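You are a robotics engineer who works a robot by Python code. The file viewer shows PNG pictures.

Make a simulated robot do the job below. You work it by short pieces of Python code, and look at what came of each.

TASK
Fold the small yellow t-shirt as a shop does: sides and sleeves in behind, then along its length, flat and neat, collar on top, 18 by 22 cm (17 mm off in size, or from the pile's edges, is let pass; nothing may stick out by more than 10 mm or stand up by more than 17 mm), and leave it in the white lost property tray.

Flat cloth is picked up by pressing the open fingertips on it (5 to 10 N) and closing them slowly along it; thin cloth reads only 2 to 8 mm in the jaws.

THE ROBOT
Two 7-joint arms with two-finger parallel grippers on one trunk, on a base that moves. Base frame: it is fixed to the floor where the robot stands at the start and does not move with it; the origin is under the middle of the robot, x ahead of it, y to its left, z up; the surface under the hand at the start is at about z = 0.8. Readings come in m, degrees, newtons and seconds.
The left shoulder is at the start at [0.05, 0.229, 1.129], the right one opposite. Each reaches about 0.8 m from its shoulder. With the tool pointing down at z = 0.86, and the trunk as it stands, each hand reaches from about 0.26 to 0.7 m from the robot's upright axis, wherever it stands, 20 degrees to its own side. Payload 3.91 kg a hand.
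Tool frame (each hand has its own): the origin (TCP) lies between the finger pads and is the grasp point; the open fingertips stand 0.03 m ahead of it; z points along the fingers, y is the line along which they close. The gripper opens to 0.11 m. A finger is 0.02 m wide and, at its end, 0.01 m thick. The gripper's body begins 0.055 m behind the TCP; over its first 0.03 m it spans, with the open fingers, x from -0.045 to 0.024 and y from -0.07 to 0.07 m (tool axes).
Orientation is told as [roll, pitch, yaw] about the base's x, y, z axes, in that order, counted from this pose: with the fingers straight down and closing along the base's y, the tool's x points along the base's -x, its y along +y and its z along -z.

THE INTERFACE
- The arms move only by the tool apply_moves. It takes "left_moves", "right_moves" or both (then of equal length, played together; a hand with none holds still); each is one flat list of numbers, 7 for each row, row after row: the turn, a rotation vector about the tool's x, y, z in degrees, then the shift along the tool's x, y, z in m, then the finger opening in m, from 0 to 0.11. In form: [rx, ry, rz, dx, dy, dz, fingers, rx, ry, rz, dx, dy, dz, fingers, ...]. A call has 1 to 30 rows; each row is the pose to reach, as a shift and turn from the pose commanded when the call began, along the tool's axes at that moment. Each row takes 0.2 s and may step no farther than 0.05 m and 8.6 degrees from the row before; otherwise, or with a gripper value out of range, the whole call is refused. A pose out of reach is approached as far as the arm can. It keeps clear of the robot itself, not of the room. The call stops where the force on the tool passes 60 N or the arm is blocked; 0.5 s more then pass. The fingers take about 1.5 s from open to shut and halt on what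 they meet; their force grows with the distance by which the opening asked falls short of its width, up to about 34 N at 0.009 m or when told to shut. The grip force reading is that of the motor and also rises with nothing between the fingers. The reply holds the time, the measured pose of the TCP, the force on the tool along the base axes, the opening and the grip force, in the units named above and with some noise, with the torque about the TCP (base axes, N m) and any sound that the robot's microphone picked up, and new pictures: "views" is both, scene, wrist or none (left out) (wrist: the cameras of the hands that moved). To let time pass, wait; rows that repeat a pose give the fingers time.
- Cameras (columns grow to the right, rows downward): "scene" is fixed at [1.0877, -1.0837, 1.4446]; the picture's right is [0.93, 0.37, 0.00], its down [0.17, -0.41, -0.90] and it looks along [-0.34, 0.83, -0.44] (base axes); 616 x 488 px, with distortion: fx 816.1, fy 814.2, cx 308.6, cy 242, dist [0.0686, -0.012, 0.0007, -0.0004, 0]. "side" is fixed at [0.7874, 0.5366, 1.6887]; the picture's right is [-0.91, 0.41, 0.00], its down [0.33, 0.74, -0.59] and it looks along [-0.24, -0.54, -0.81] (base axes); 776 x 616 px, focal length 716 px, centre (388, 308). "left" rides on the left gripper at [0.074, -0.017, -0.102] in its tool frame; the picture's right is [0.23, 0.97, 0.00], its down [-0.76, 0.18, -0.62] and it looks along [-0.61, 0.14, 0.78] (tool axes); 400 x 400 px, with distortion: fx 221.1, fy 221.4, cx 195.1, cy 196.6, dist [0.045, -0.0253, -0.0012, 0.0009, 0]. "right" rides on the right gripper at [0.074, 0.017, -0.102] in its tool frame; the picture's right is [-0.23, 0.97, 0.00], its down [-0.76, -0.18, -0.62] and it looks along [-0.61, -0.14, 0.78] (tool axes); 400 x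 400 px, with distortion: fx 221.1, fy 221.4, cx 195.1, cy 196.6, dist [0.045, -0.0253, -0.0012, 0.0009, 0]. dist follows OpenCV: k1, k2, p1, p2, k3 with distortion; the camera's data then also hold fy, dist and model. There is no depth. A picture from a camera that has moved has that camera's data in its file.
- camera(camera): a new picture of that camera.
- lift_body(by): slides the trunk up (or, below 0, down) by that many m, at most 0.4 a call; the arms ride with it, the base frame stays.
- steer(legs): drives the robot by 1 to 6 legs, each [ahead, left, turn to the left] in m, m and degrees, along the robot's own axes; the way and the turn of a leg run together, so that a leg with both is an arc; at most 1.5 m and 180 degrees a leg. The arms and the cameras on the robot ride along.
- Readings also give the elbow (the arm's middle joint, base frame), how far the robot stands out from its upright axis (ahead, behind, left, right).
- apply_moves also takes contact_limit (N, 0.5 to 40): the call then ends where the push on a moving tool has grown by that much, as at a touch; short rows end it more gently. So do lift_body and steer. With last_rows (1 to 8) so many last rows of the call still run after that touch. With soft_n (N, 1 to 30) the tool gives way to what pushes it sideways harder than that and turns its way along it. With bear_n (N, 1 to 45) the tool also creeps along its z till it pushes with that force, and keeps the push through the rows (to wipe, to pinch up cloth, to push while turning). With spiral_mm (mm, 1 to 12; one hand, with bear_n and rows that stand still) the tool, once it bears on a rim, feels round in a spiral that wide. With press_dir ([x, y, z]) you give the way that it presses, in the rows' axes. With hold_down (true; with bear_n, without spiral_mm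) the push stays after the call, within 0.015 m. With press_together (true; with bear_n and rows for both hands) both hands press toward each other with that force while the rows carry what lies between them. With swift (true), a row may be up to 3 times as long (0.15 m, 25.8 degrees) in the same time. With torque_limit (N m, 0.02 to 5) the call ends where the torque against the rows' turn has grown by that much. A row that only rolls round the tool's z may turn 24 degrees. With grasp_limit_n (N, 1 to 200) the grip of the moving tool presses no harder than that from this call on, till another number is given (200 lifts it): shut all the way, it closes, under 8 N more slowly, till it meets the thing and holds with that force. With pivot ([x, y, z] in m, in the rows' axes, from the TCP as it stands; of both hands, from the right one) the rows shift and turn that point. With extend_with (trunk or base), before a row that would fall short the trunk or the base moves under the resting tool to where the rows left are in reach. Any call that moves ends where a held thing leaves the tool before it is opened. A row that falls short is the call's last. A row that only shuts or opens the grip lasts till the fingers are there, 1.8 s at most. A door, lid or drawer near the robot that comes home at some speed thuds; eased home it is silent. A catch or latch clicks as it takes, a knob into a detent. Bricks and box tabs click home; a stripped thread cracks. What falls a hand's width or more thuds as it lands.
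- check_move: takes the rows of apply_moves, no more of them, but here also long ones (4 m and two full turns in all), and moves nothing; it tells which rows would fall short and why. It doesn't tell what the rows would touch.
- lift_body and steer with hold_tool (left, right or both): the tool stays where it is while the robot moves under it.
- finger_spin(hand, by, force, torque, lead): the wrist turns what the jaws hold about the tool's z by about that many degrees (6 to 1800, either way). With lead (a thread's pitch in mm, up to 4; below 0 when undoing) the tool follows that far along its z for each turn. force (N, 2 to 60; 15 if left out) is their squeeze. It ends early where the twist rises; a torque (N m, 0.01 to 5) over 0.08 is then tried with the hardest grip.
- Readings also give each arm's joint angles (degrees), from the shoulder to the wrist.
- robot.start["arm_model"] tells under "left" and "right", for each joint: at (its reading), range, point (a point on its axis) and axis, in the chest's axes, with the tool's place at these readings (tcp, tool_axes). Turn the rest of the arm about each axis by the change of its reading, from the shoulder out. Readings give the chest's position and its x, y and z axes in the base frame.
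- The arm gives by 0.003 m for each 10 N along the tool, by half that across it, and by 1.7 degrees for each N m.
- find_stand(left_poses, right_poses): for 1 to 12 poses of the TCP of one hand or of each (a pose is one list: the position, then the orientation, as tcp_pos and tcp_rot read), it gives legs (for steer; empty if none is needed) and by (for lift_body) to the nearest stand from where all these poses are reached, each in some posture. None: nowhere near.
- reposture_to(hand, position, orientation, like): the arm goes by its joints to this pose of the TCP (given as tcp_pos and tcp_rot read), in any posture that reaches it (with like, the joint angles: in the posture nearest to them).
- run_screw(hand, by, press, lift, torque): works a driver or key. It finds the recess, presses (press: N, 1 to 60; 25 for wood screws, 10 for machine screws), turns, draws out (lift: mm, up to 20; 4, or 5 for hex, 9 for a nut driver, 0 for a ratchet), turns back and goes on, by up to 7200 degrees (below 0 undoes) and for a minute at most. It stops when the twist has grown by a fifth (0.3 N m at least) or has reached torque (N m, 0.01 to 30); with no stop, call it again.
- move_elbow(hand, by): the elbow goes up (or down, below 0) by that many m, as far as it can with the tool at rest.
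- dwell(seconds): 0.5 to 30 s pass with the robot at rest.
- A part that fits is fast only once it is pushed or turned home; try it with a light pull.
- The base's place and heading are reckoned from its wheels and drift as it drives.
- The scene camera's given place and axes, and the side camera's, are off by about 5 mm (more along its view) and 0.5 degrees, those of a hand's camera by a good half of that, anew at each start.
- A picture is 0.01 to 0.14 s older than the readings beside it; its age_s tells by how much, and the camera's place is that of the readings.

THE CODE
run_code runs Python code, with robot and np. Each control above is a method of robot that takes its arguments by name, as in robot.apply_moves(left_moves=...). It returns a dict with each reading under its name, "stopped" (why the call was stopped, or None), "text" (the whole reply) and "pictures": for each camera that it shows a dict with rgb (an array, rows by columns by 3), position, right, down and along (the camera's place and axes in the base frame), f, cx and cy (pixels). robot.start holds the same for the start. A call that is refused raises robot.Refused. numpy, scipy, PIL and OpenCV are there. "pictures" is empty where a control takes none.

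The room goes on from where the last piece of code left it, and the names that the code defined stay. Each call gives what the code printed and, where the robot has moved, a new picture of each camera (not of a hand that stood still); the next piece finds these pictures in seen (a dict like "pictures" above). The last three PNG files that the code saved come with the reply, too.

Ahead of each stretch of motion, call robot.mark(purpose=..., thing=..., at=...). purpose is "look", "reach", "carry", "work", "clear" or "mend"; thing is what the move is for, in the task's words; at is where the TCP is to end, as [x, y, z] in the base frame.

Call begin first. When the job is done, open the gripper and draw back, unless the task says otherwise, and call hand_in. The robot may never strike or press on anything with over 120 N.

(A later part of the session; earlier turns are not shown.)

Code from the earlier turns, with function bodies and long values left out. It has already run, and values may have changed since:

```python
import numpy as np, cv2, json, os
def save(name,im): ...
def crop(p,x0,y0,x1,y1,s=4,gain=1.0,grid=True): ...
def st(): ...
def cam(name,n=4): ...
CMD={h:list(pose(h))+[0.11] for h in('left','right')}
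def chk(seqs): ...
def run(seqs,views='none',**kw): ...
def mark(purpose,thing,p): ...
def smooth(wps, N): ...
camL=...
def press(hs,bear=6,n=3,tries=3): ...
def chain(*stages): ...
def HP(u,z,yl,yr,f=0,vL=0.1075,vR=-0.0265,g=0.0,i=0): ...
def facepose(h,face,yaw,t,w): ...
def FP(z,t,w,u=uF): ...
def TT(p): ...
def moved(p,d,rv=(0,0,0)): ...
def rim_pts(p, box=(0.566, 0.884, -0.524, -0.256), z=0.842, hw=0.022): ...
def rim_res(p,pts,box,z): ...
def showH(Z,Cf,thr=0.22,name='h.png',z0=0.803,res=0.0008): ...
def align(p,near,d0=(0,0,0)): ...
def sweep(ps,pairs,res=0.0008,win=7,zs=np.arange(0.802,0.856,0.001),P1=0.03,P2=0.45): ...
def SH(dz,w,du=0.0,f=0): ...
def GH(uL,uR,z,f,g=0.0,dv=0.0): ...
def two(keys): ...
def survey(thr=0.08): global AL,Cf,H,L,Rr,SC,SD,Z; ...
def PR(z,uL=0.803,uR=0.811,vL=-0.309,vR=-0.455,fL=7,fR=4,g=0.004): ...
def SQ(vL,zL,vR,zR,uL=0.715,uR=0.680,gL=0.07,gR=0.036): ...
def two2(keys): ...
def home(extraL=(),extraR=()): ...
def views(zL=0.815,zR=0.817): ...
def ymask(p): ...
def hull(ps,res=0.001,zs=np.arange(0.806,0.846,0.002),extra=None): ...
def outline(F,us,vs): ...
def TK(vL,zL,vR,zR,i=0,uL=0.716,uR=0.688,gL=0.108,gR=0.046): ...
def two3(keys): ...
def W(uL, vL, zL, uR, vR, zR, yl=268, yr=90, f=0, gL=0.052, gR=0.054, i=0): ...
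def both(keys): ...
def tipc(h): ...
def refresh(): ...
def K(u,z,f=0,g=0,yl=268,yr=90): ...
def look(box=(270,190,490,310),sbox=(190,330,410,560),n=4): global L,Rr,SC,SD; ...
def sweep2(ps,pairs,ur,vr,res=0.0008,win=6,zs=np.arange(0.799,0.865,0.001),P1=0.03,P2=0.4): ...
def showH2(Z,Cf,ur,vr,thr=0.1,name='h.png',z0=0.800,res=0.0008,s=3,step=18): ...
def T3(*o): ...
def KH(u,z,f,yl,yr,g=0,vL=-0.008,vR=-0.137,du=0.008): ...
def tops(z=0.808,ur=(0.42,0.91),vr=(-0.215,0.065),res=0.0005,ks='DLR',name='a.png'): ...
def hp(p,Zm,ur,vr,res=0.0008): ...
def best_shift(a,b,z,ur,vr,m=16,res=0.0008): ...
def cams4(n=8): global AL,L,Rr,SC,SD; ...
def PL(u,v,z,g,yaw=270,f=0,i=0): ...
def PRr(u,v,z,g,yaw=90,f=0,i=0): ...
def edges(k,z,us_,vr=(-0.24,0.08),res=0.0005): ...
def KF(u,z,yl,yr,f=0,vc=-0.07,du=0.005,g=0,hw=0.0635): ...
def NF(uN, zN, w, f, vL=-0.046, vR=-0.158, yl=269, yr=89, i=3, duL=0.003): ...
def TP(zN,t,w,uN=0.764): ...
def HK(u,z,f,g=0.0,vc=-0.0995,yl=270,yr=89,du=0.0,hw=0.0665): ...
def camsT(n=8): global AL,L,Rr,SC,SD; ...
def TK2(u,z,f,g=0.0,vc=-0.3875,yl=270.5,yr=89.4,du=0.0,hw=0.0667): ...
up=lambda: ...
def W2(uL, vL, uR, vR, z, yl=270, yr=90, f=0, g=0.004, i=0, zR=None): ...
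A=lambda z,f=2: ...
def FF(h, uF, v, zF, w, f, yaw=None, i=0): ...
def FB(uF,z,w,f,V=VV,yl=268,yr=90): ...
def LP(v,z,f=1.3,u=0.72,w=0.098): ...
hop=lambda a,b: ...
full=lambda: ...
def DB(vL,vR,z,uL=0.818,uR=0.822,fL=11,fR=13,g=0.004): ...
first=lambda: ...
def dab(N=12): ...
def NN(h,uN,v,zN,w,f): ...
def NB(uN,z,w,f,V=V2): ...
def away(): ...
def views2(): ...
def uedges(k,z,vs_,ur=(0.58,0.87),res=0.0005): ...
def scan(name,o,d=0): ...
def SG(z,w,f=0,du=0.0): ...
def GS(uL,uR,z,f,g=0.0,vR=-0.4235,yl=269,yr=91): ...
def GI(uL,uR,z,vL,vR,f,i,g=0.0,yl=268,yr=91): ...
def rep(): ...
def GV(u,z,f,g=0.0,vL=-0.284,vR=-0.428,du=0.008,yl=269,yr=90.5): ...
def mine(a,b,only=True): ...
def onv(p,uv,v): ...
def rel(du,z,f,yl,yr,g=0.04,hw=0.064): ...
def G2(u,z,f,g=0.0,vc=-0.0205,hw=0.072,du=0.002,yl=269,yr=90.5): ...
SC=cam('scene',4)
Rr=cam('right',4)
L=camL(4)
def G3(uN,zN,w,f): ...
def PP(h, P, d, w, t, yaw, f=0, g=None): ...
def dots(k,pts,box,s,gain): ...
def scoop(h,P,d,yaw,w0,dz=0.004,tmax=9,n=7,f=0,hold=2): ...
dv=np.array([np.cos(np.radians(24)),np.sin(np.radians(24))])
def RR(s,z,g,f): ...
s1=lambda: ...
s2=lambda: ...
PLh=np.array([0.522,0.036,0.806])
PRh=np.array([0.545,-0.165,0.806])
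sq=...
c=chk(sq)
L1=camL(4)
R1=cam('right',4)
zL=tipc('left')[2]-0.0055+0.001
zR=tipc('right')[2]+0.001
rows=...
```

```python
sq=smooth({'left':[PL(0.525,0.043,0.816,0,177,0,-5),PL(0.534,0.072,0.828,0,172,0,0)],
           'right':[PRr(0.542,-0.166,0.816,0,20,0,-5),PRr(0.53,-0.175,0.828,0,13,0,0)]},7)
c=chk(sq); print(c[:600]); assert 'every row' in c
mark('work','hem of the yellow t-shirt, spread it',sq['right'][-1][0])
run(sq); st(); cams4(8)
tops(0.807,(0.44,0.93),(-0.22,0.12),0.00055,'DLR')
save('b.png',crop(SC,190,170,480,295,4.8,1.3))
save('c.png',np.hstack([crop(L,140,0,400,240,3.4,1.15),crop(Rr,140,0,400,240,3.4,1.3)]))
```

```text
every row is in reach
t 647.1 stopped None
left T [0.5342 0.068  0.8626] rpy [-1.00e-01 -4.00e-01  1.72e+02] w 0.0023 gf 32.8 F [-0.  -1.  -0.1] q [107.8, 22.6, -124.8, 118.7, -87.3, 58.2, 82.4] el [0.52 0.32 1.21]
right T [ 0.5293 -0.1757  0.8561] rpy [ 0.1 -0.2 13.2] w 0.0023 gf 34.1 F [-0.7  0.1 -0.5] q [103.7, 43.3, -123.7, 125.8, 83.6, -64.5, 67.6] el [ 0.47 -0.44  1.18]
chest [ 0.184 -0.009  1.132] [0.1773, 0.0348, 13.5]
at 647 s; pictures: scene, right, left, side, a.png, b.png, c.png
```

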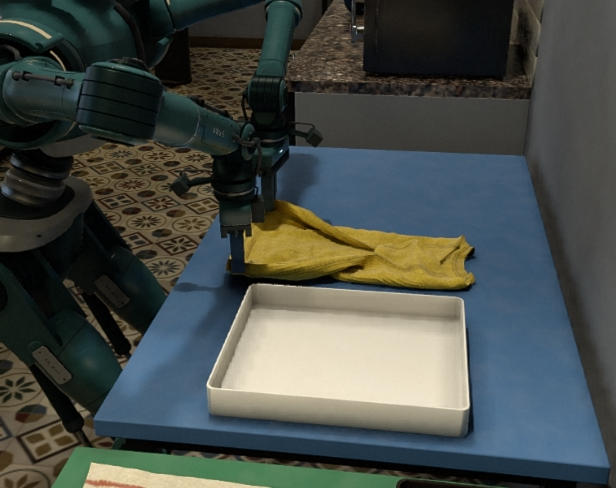

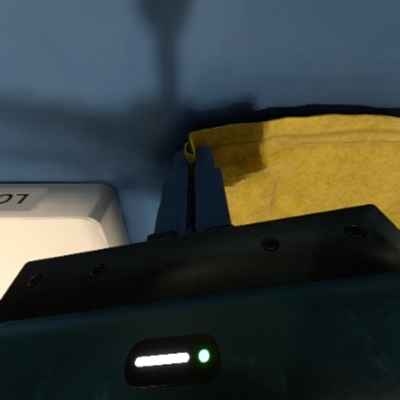

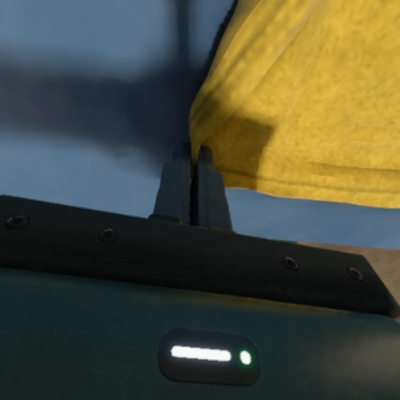

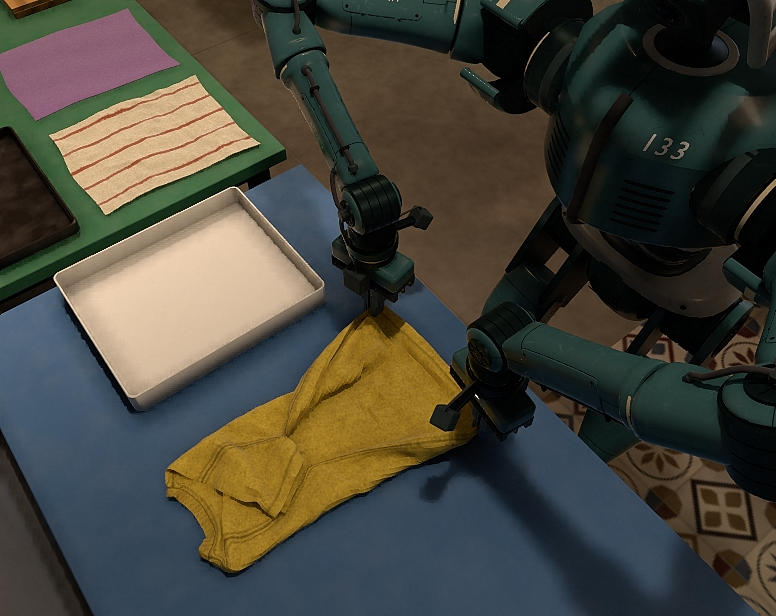

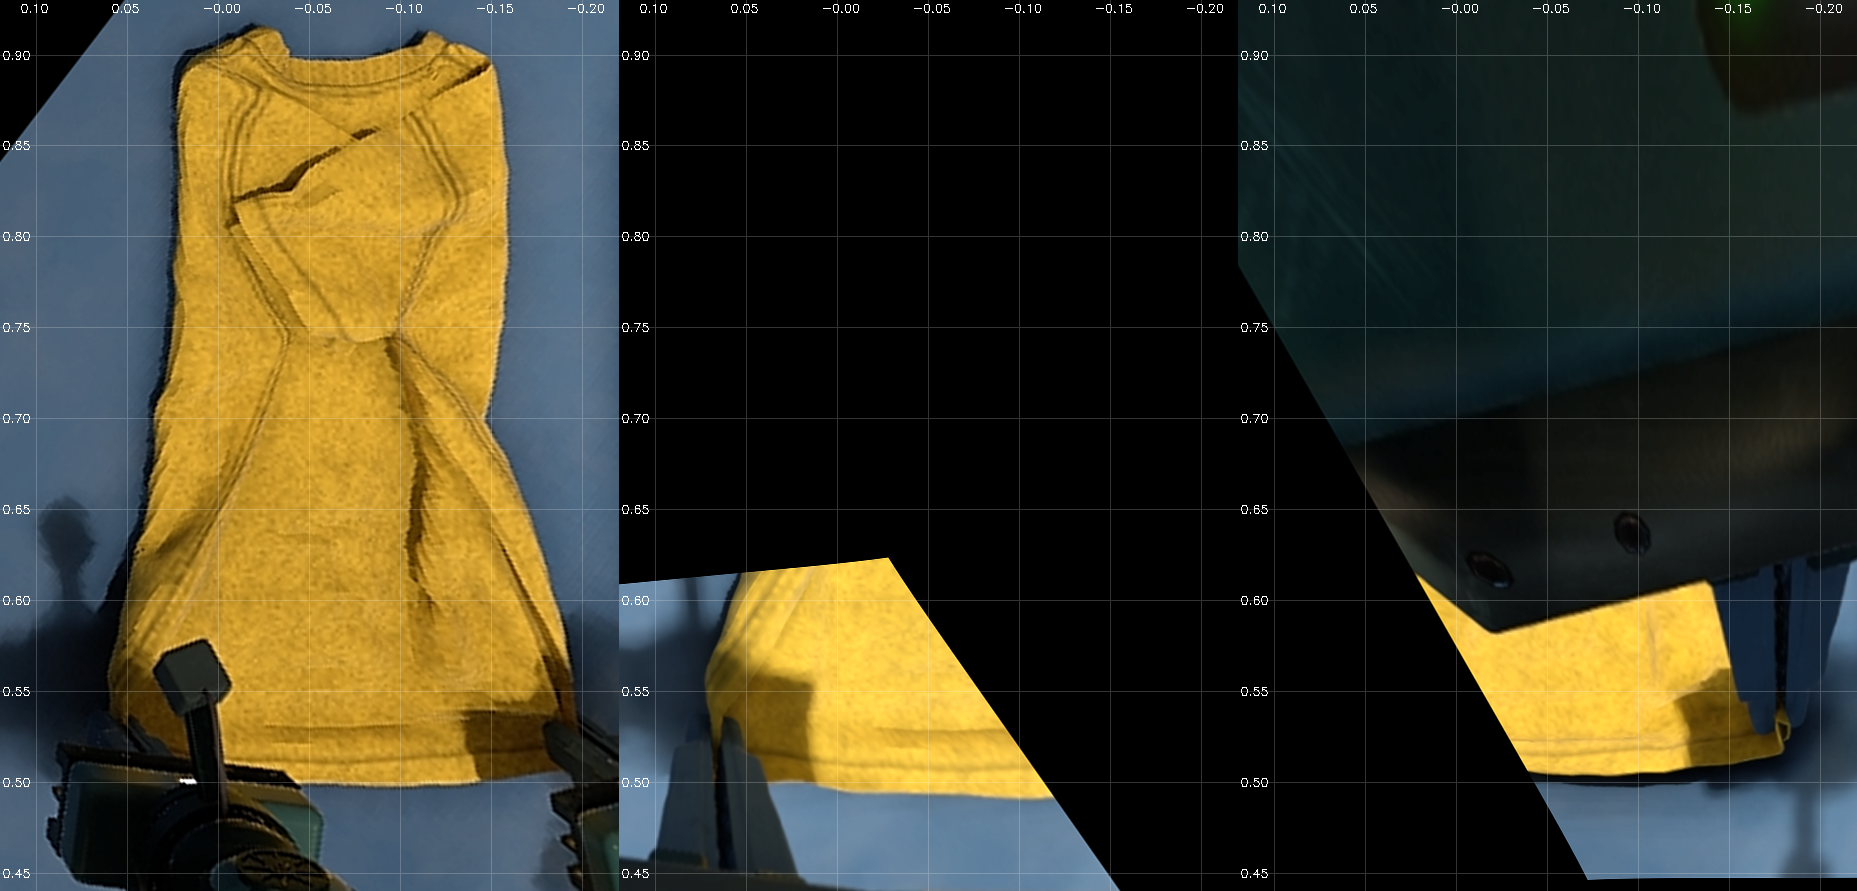

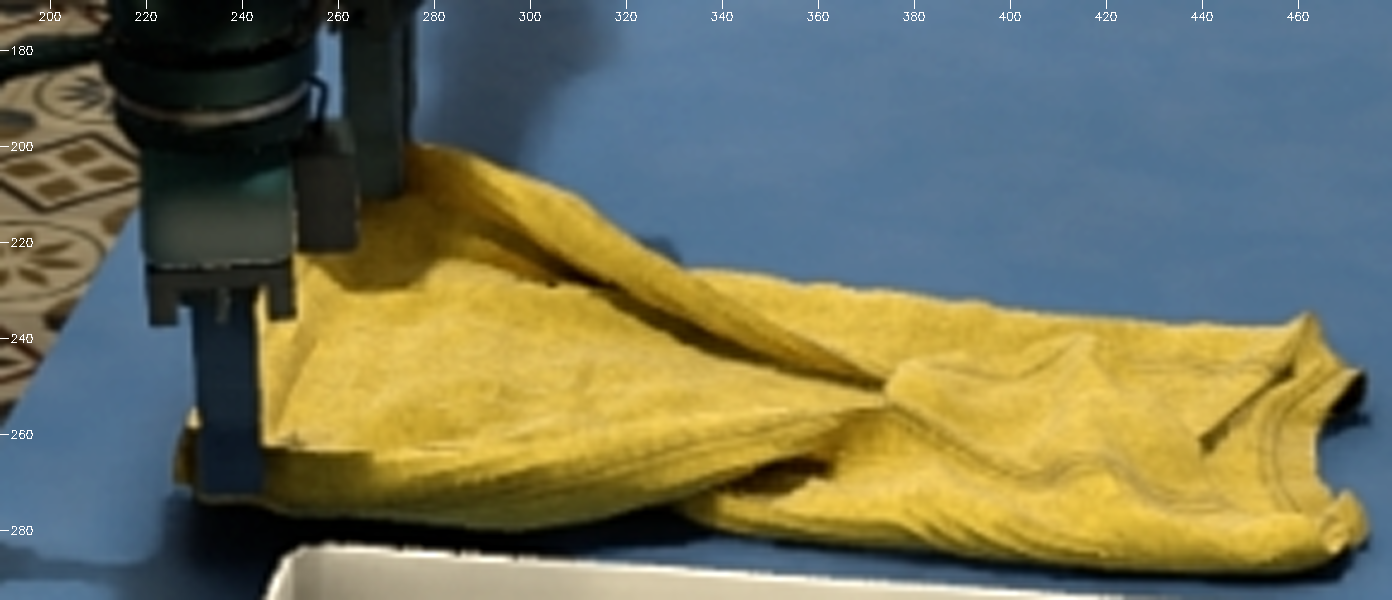

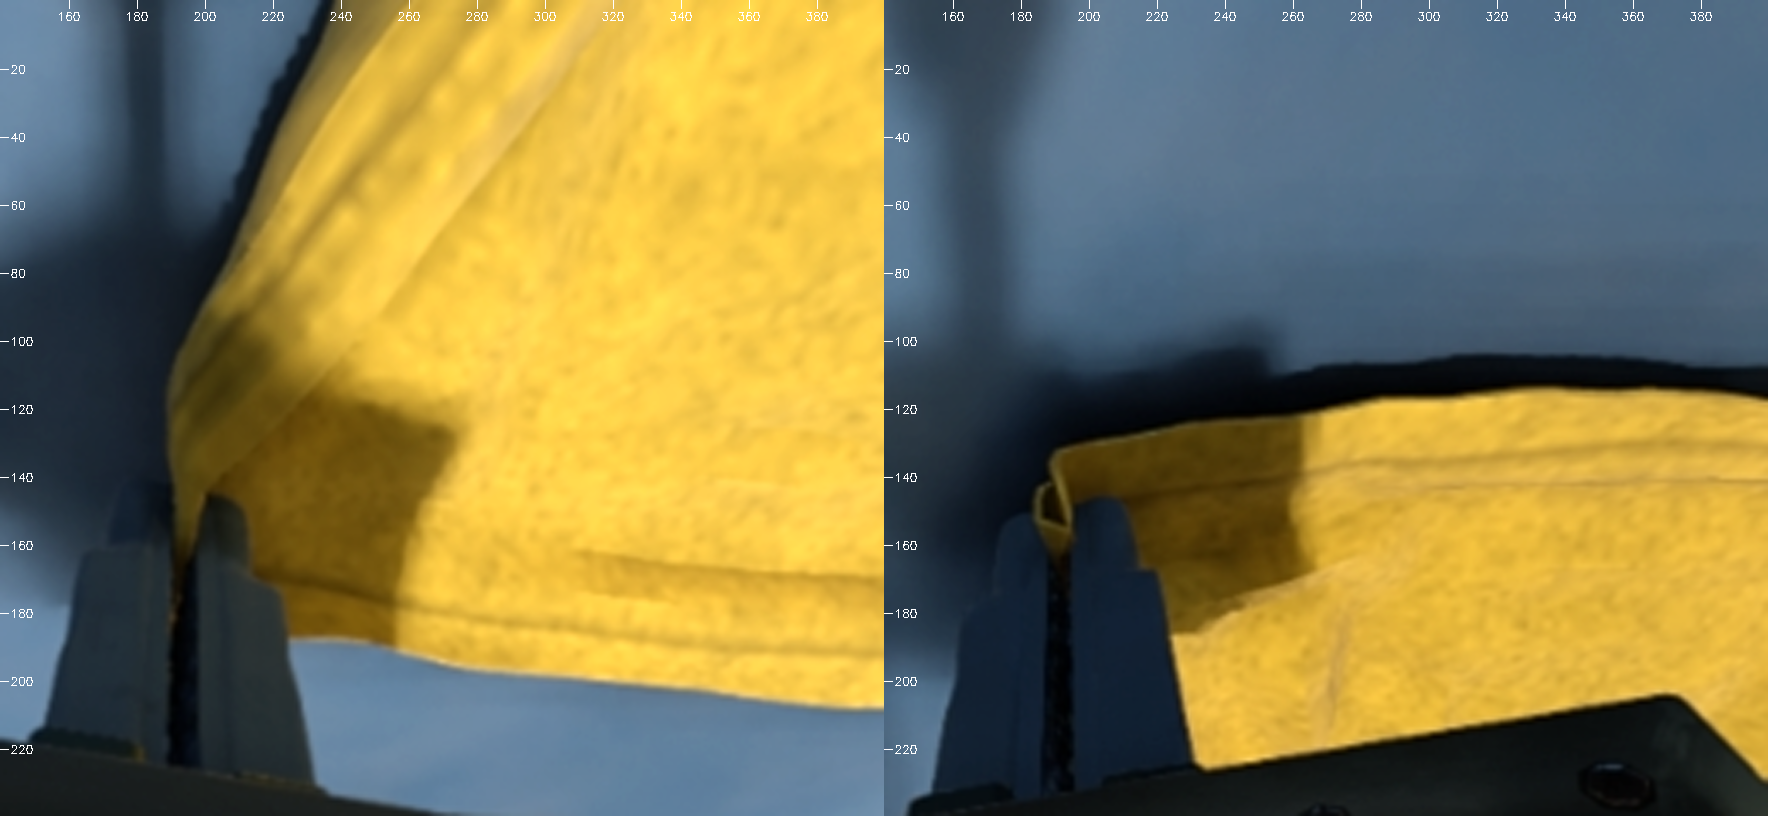

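```python
sq=smooth({'right':[PRr(0.522,-0.153,0.843,0,8,0,-9),PRr(0.515,-0.131,0.854,0,3,0,-19),PRr(0.511,-0.108,0.843,0,-1,0,-28),PRr(0.510,-0.094,0.827,0,-3,0,-32),PRr(0.510,-0.089,0.816,0,-4,0,-34)],
           'left':[PL(0.533,0.073,0.818,0,172,0,10),PL(0.532,0.073,0.812,0,172,0,20),PL(0.532,0.073,0.811,0,172,0,28),PL(0.532,0.073,0.811,0,172,0,32),PL(0.532,0.073,0.811,0,172,0,34)]},14)
c=chk(sq); print(c[:600]); assert 'every row' in c
mark('work','right side of the yellow t-shirt, fold in',sq['right'][-1][0])
run(sq); st(); cams4(8)
tops(0.807,(0.44,0.93),(-0.22,0.12),0.00055,'DLR')
save('b.png',crop(SC,190,170,480,295,4.8,1.3))
save('c.png',np.hstack([crop(L,140,0,400,240,3.4,1.15),crop(Rr,100,0,360,240,3.4,1.3)]))
```

```text
every row is in reach
t 650.7 stopped None
left T [0.5316 0.0864 0.8405] rpy [ 33.8   4.4 173.4] w 0.0023 gf 33.0 F [-0.4 -0.9  0. ] q [94.4, 50.0, -123.5, 123.0, -89.9, 31.0, 57.3] el [0.45 0.45 1.14]
right T [ 0.5094 -0.0733  0.8391] rpy [-33.8  -2.2  -3.2] w 0.0023 gf 33.5 F [-0.9 -0.2 -0.5] q [98.4, -1.6, -123.3, 103.5, 97.6, -88.9, 103.8] el [ 0.54 -0.21  1.17]
chest [ 0.184 -0.008  1.132] [0.1773, 0.0348, 13.5]
at 651 s; pictures: scene, right, left, side, a.png, b.png, c.png
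```

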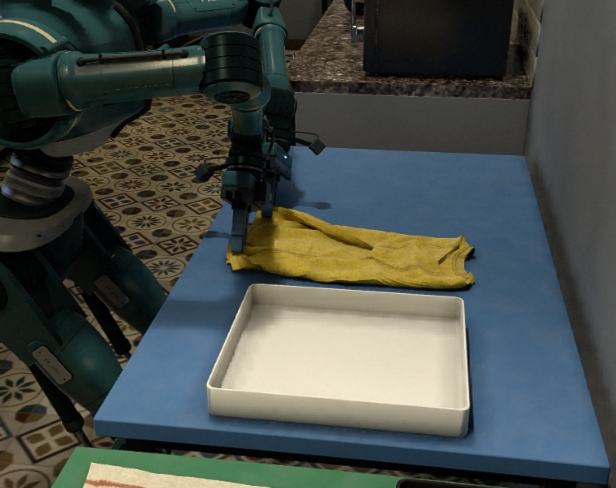

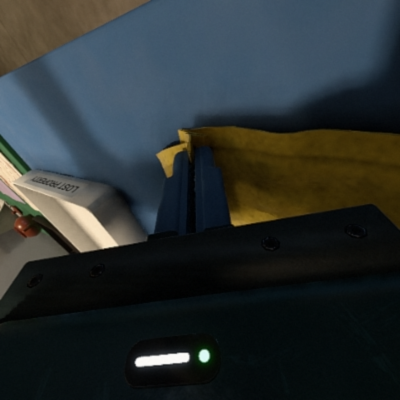

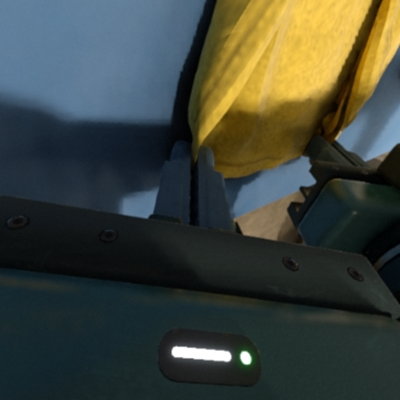

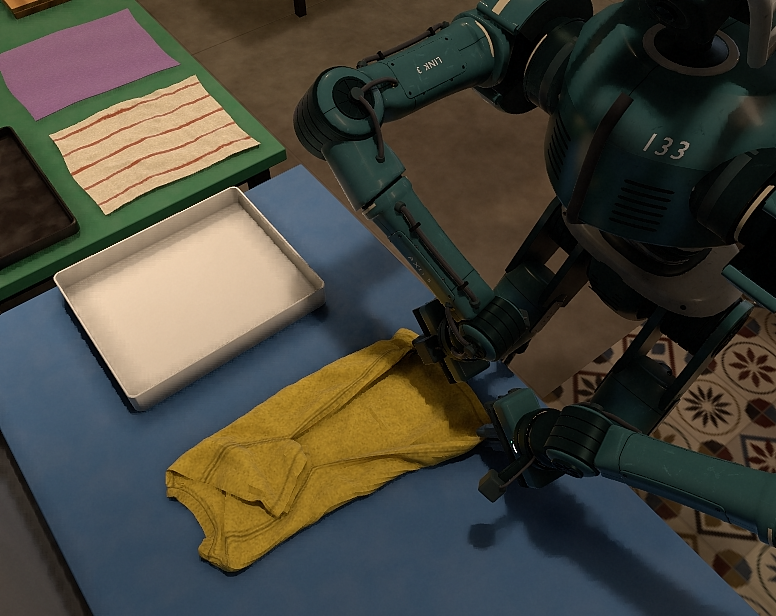

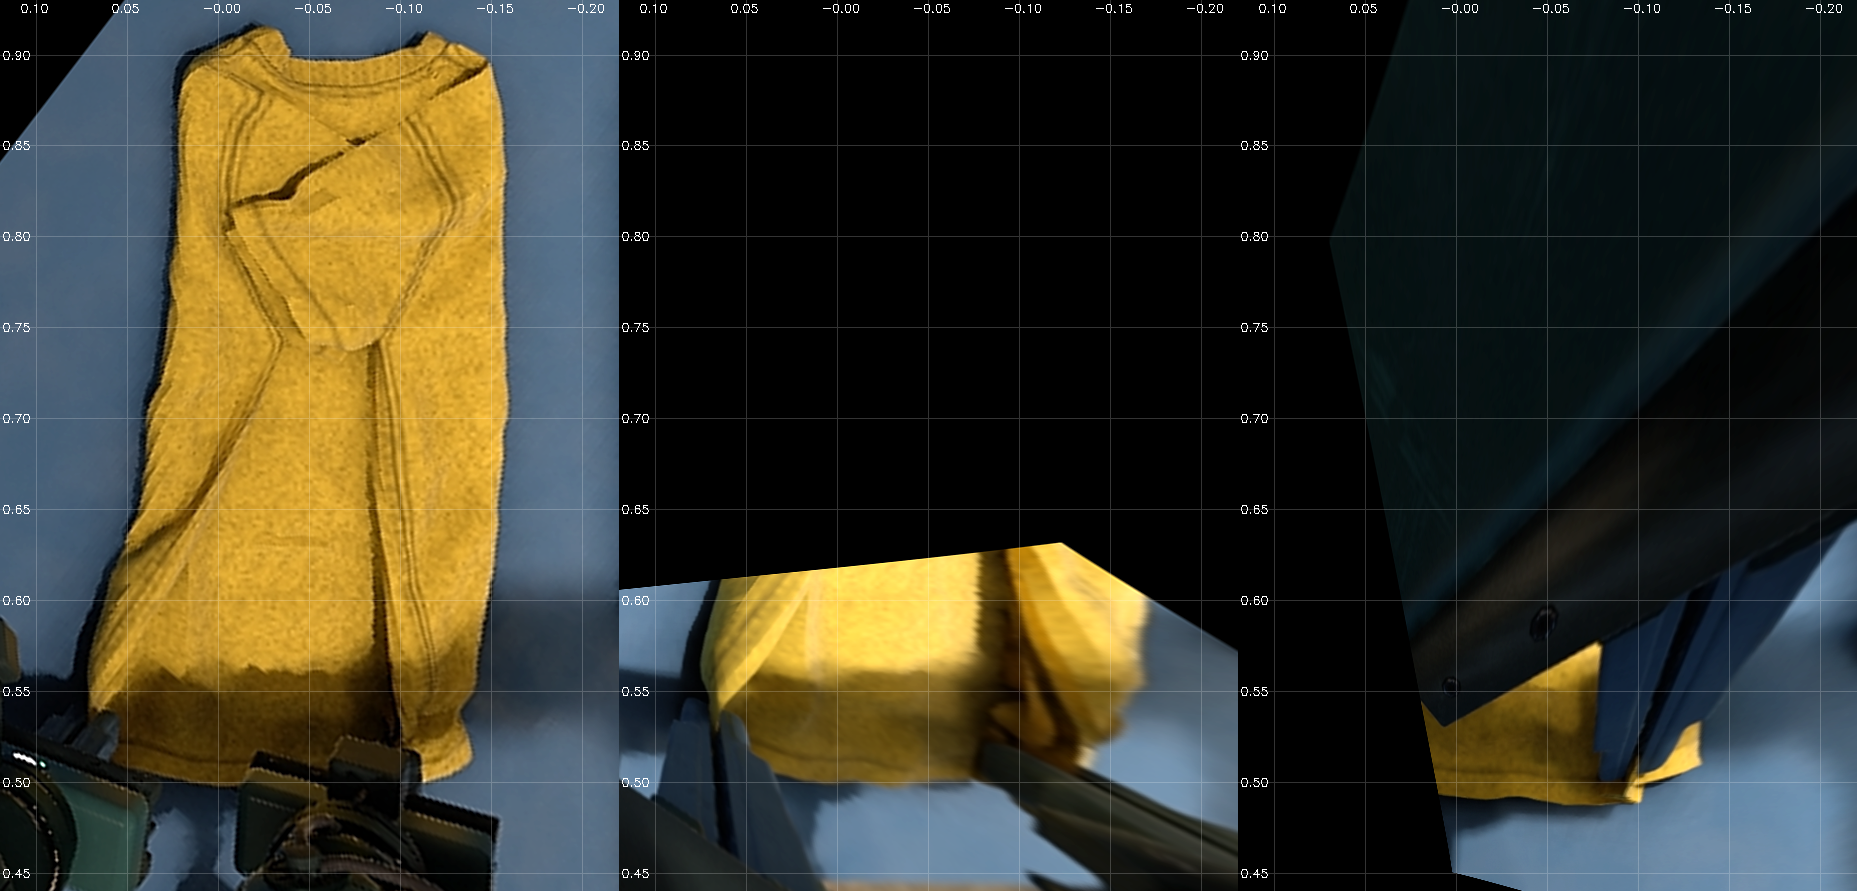

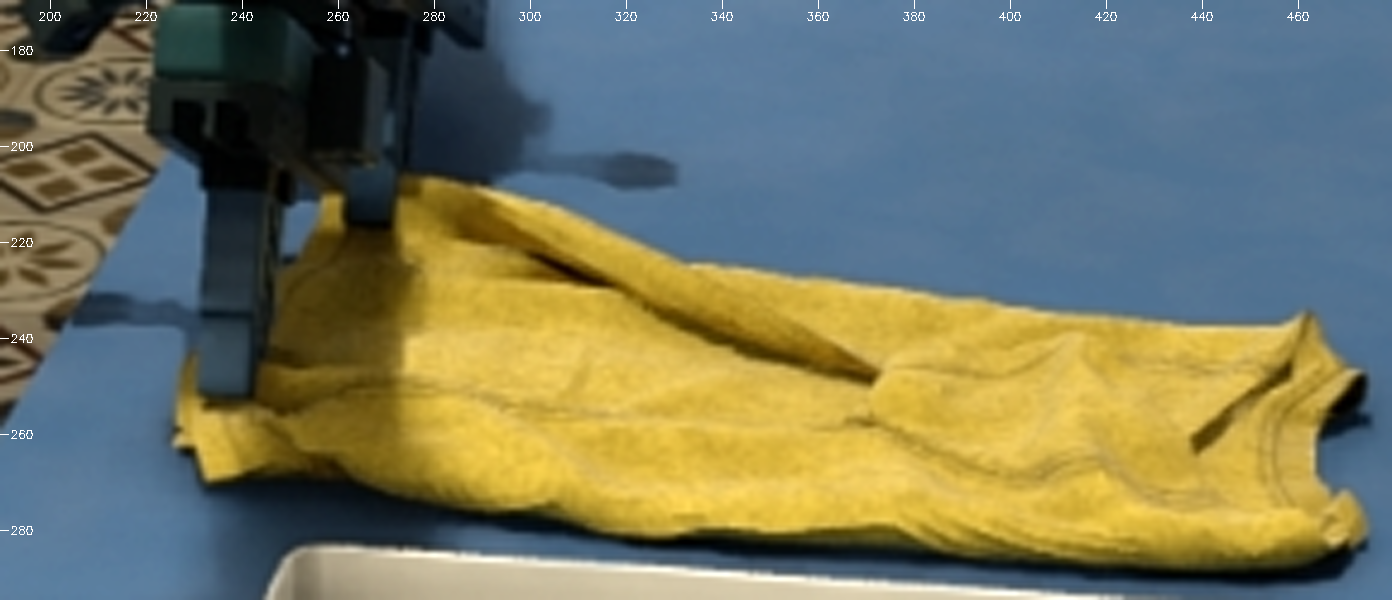

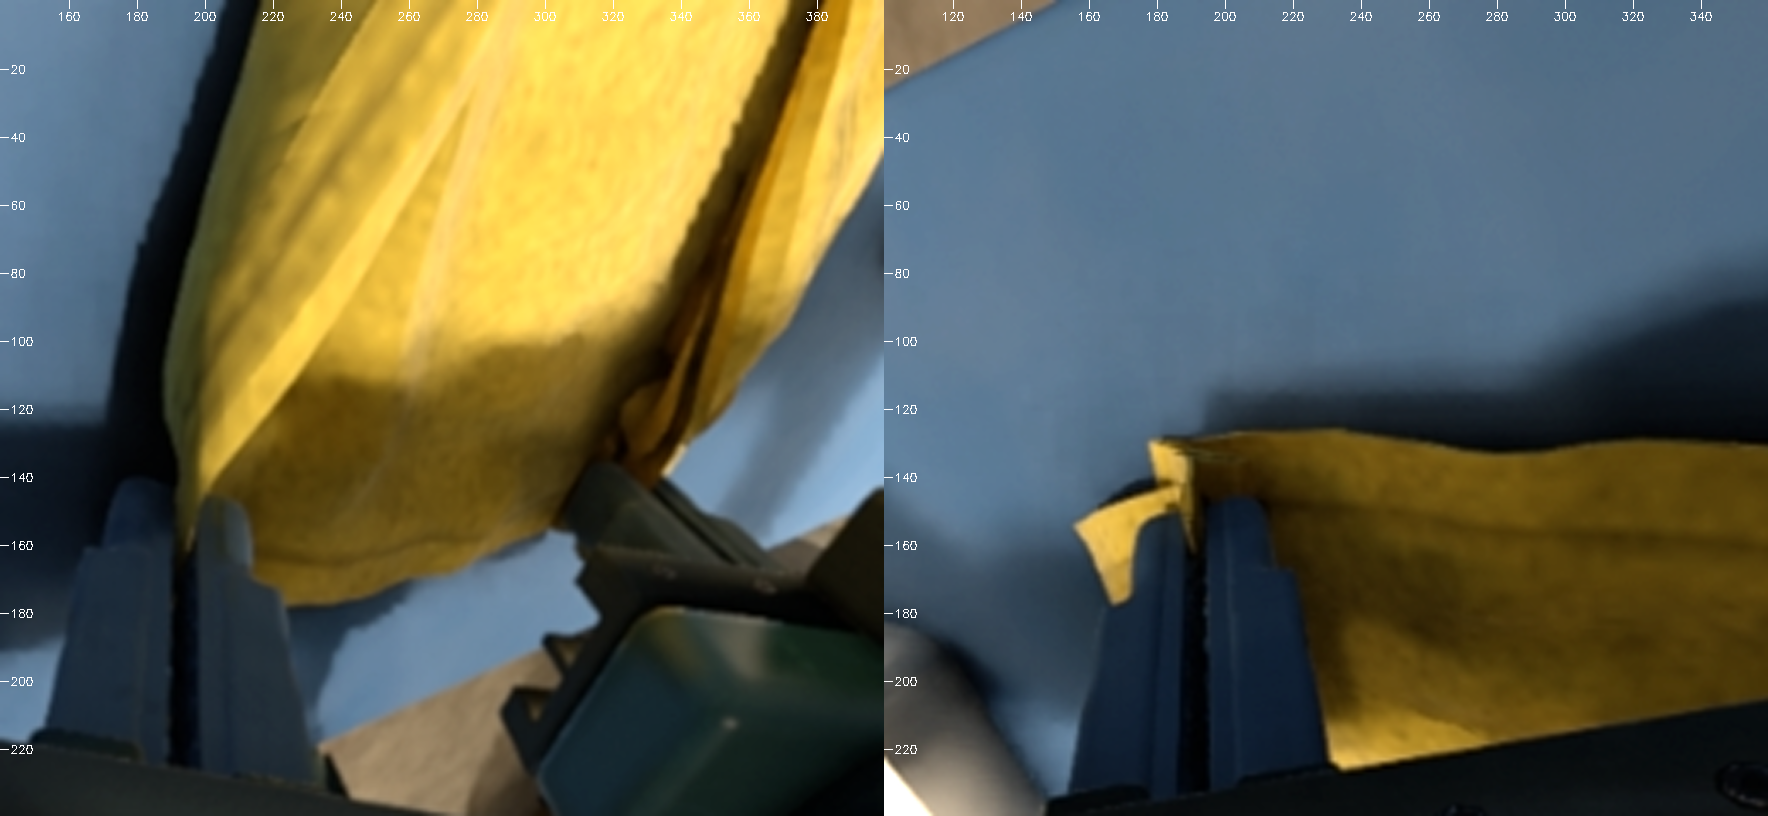

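```python
s1=lambda: {'right':[PRr(0.508,-0.085,0.815,0,-4,0,-32),PRr(0.506,-0.080,0.814,0,-4,0,-30),PRr(0.506,-0.0835,0.816,0.012,-4,0,-29),PRr(0.506,-0.083,0.817,0.018,-4,0,-27),PRr(0.506,-0.074,0.816,0.02,-4,0,-22),PRr(0.506,-0.063,0.814,0.02,-4,0,-16),PRr(0.506,-0.053,0.813,0.02,-4,0,-10),PRr(0.506,-0.05,0.818,0.02,-4,0,-6)]}
s2=lambda: smooth({'right':[PRr(0.506,-0.055,0.85,0.022,0,0,-2),PRr(0.53,-0.15,0.895,0.026,25,0,8),PRr(0.56,-0.22,0.905,0.03,50,0,18)]},11)
sq=chain(s1,s2)
c=chk(sq); print(c[:600]); assert 'every row' in c
mark('clear','right side of the yellow t-shirt',sq['right'][-1][0])
run(sq); st(); cams4(8)
tops(0.807,(0.44,0.93),(-0.22,0.12),0.00055,'DLR')
save('b.png',crop(SC,190,170,480,295,4.8,1.3))
save('c.png',np.hstack([crop(L,140,0,400,240,3.4,1.15),crop(Rr,100,0,400,240,3.4,1.3)]))
```

```text
every row is in reach
t 654.9 stopped None
left T [0.5317 0.0864 0.8405] rpy [ 33.8   4.4 173.4] w 0.0023 gf 32.5 F [-0.5 -1.3  0.1] q [94.3, 49.9, -123.6, 123.0, -90.0, 31.0, 57.4] el [0.45 0.45 1.14]
right T [ 0.5598 -0.2294  0.9325] rpy [ 12.  -13.6  48.5] w 0.0296 gf 0.1 F [-0.6  0.4 -0.5] q [105.8, 66.5, -112.2, 121.9, 103.0, -66.0, 0.5] el [ 0.37 -0.52  1.16]
chest [ 0.185 -0.008  1.132] [0.1773, 0.0348, 13.5]
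at 655 s; pictures: scene, right, side, a.png, b.png, c.png
```

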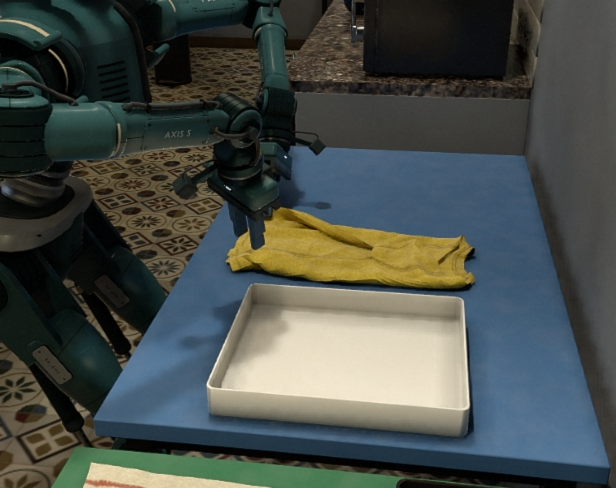

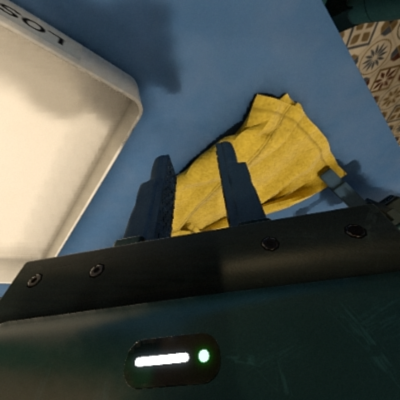

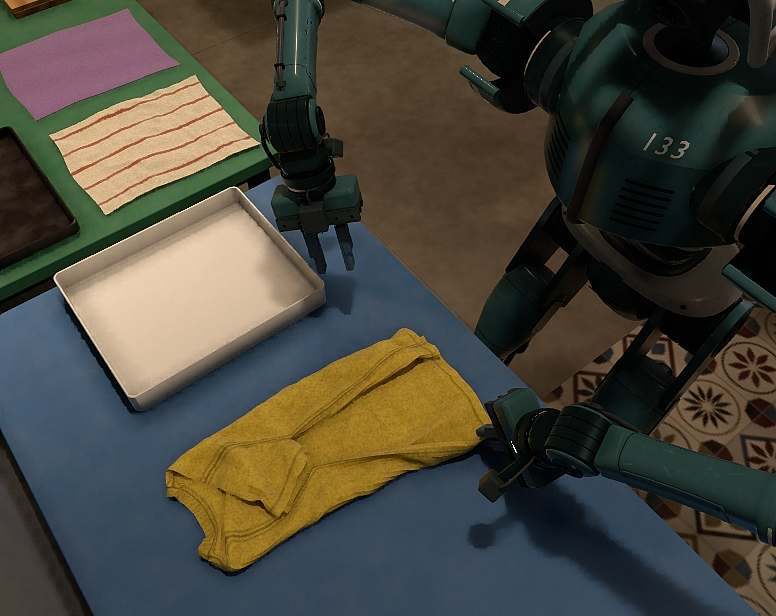

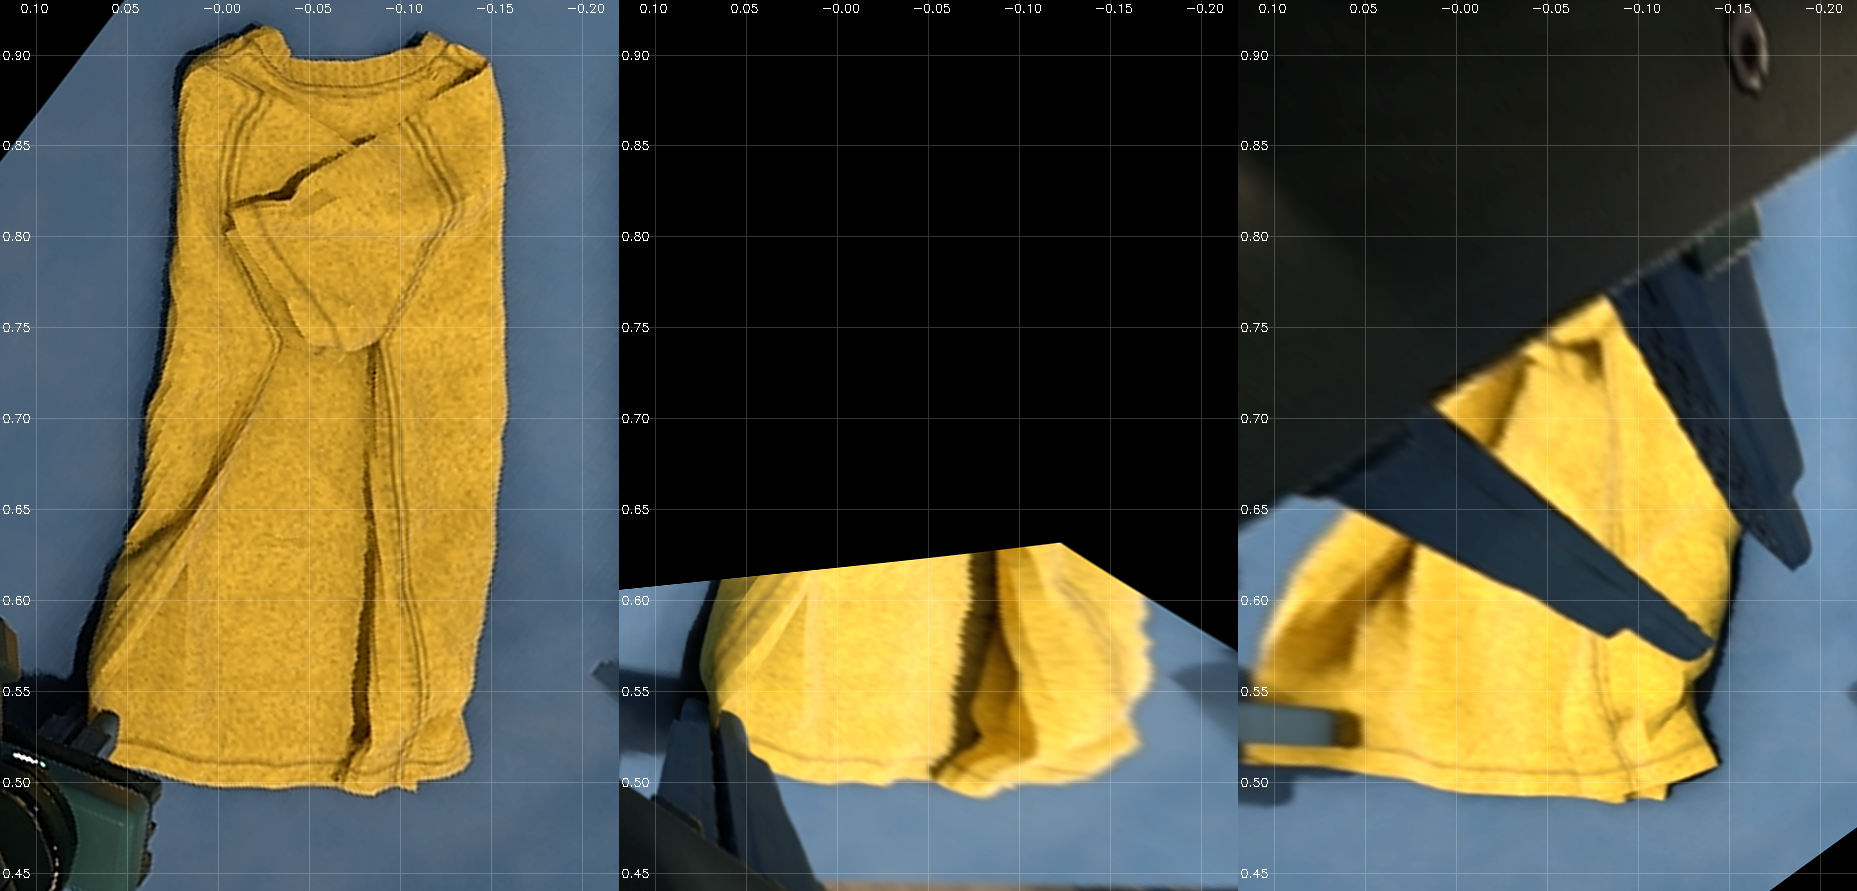

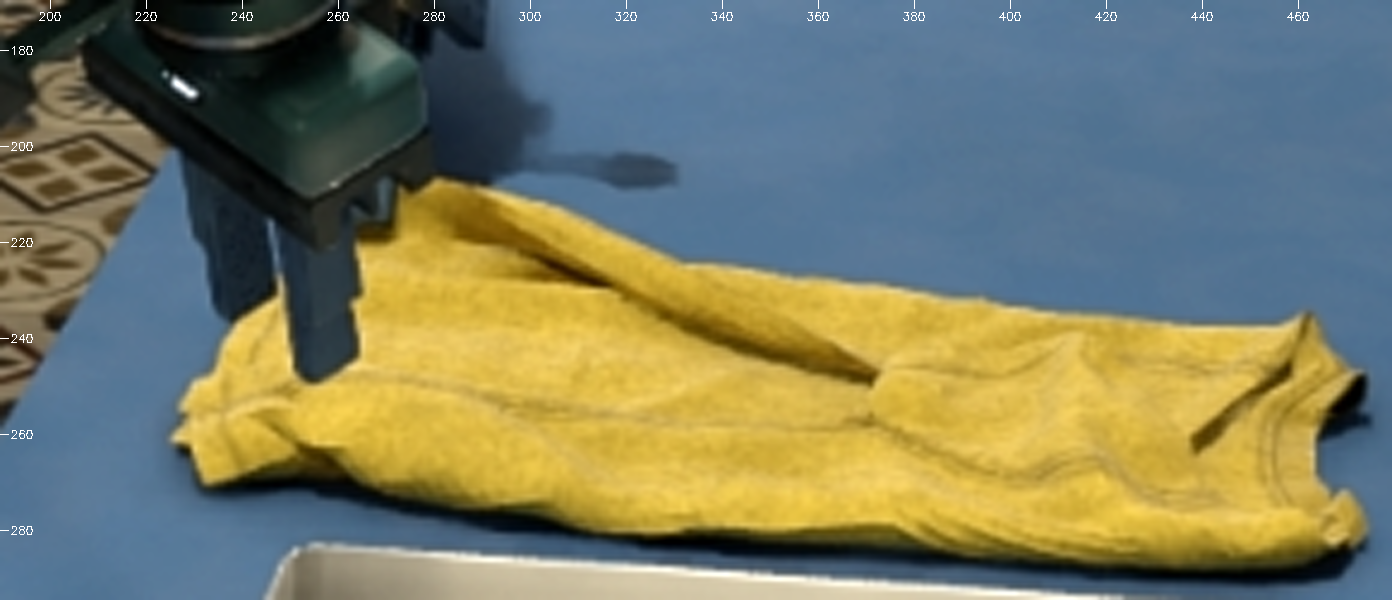

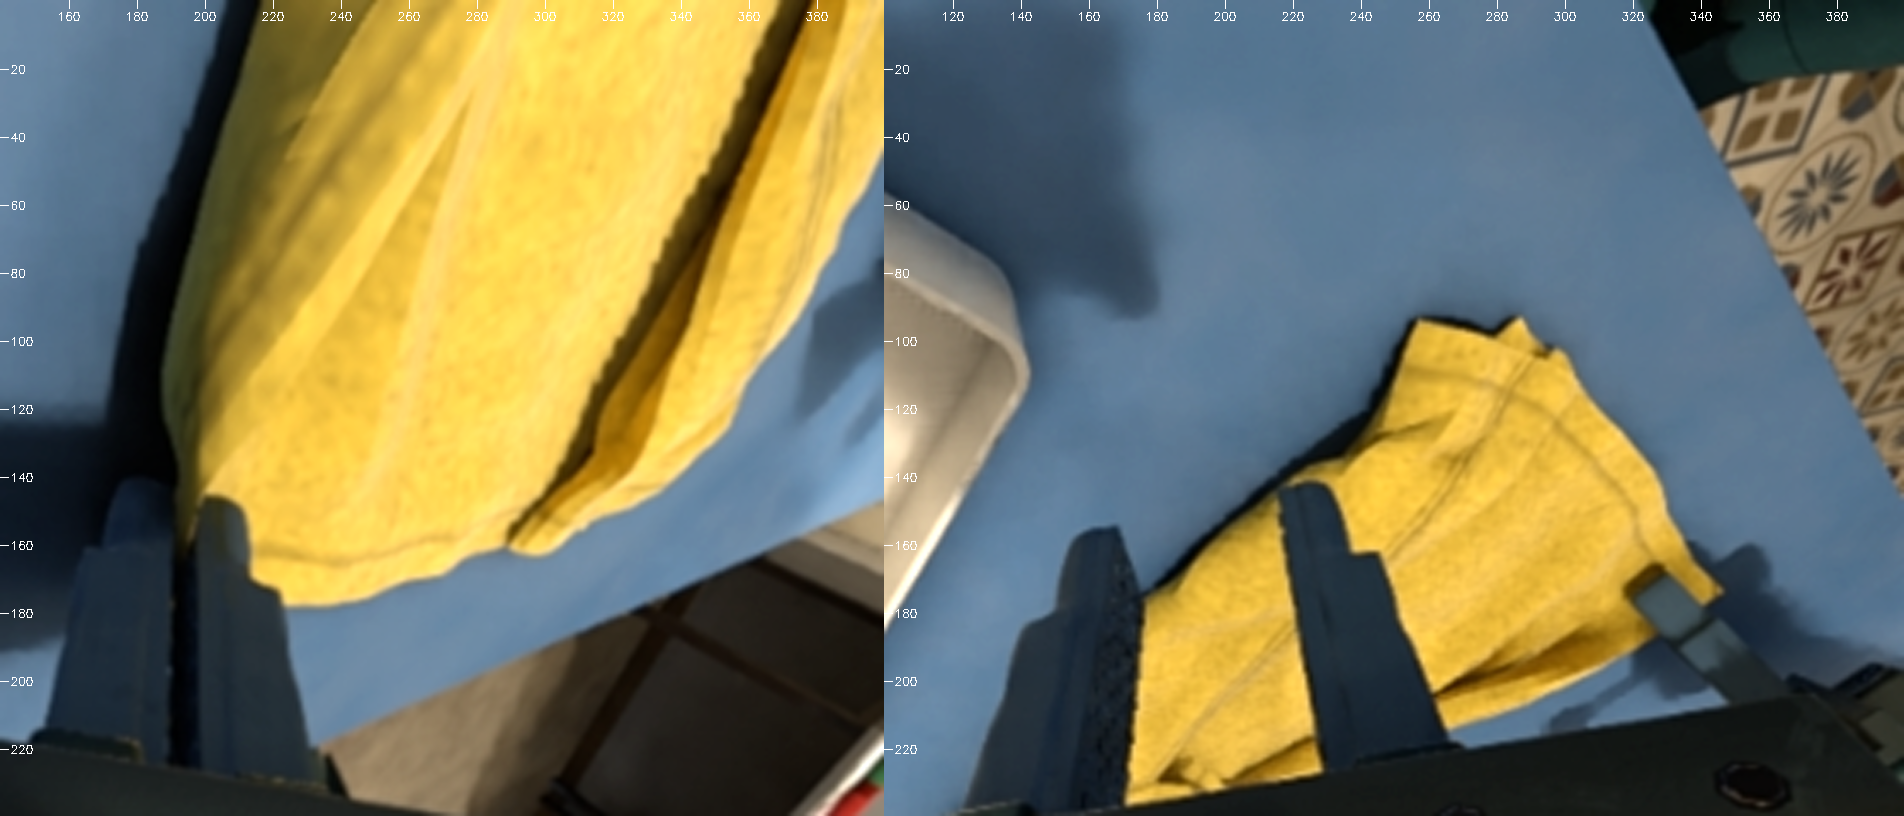

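```python
sq=smooth({'left':[PL(0.525,0.056,0.835,0,173,0,16),PL(0.517,0.031,0.853,0,175,0,-2),PL(0.511,0.006,0.851,0,177,0,-15),PL(0.508,-0.008,0.832,0,178,0,-23),PL(0.507,-0.015,0.816,0,179,0,-26)]},16)
c=chk(sq); print(c[:600]); assert 'every row' in c
mark('work','left side of the yellow t-shirt, fold in',sq['left'][-1][0])
run(sq); st(); cams4(8)
tops(0.807,(0.44,0.93),(-0.22,0.12),0.00055,'DLR')
save('b.png',crop(SC,190,170,480,295,4.8,1.3))
save('c.png',np.hstack([crop(L,60,0,360,240,3,1.15),crop(Rr,100,40,400,280,3,1.3)]))
```

```text
every row is in reach
t 658.5 stopped None
left T [ 0.5064 -0.0319  0.8474] rpy [-25.9  -0.6 179. ] w 0.0023 gf 32.8 F [ 0.2 -0.1  0.3] q [100.7, -12.0, -120.6, 93.7, -75.4, 82.6, 97.3] el [0.53 0.14 1.18]
right T [ 0.5598 -0.2291  0.9326] rpy [ 11.9 -13.5  48.4] w 0.0296 gf 0.0 F [-0.6 -0.1 -0.7] q [105.8, 66.4, -112.3, 121.9, 102.9, -66.0, 0.7] el [ 0.37 -0.51  1.16]
chest [ 0.185 -0.008  1.133] [0.1773, 0.0348, 13.5]
at 659 s; pictures: scene, left, side, a.png, b.png, c.png
```

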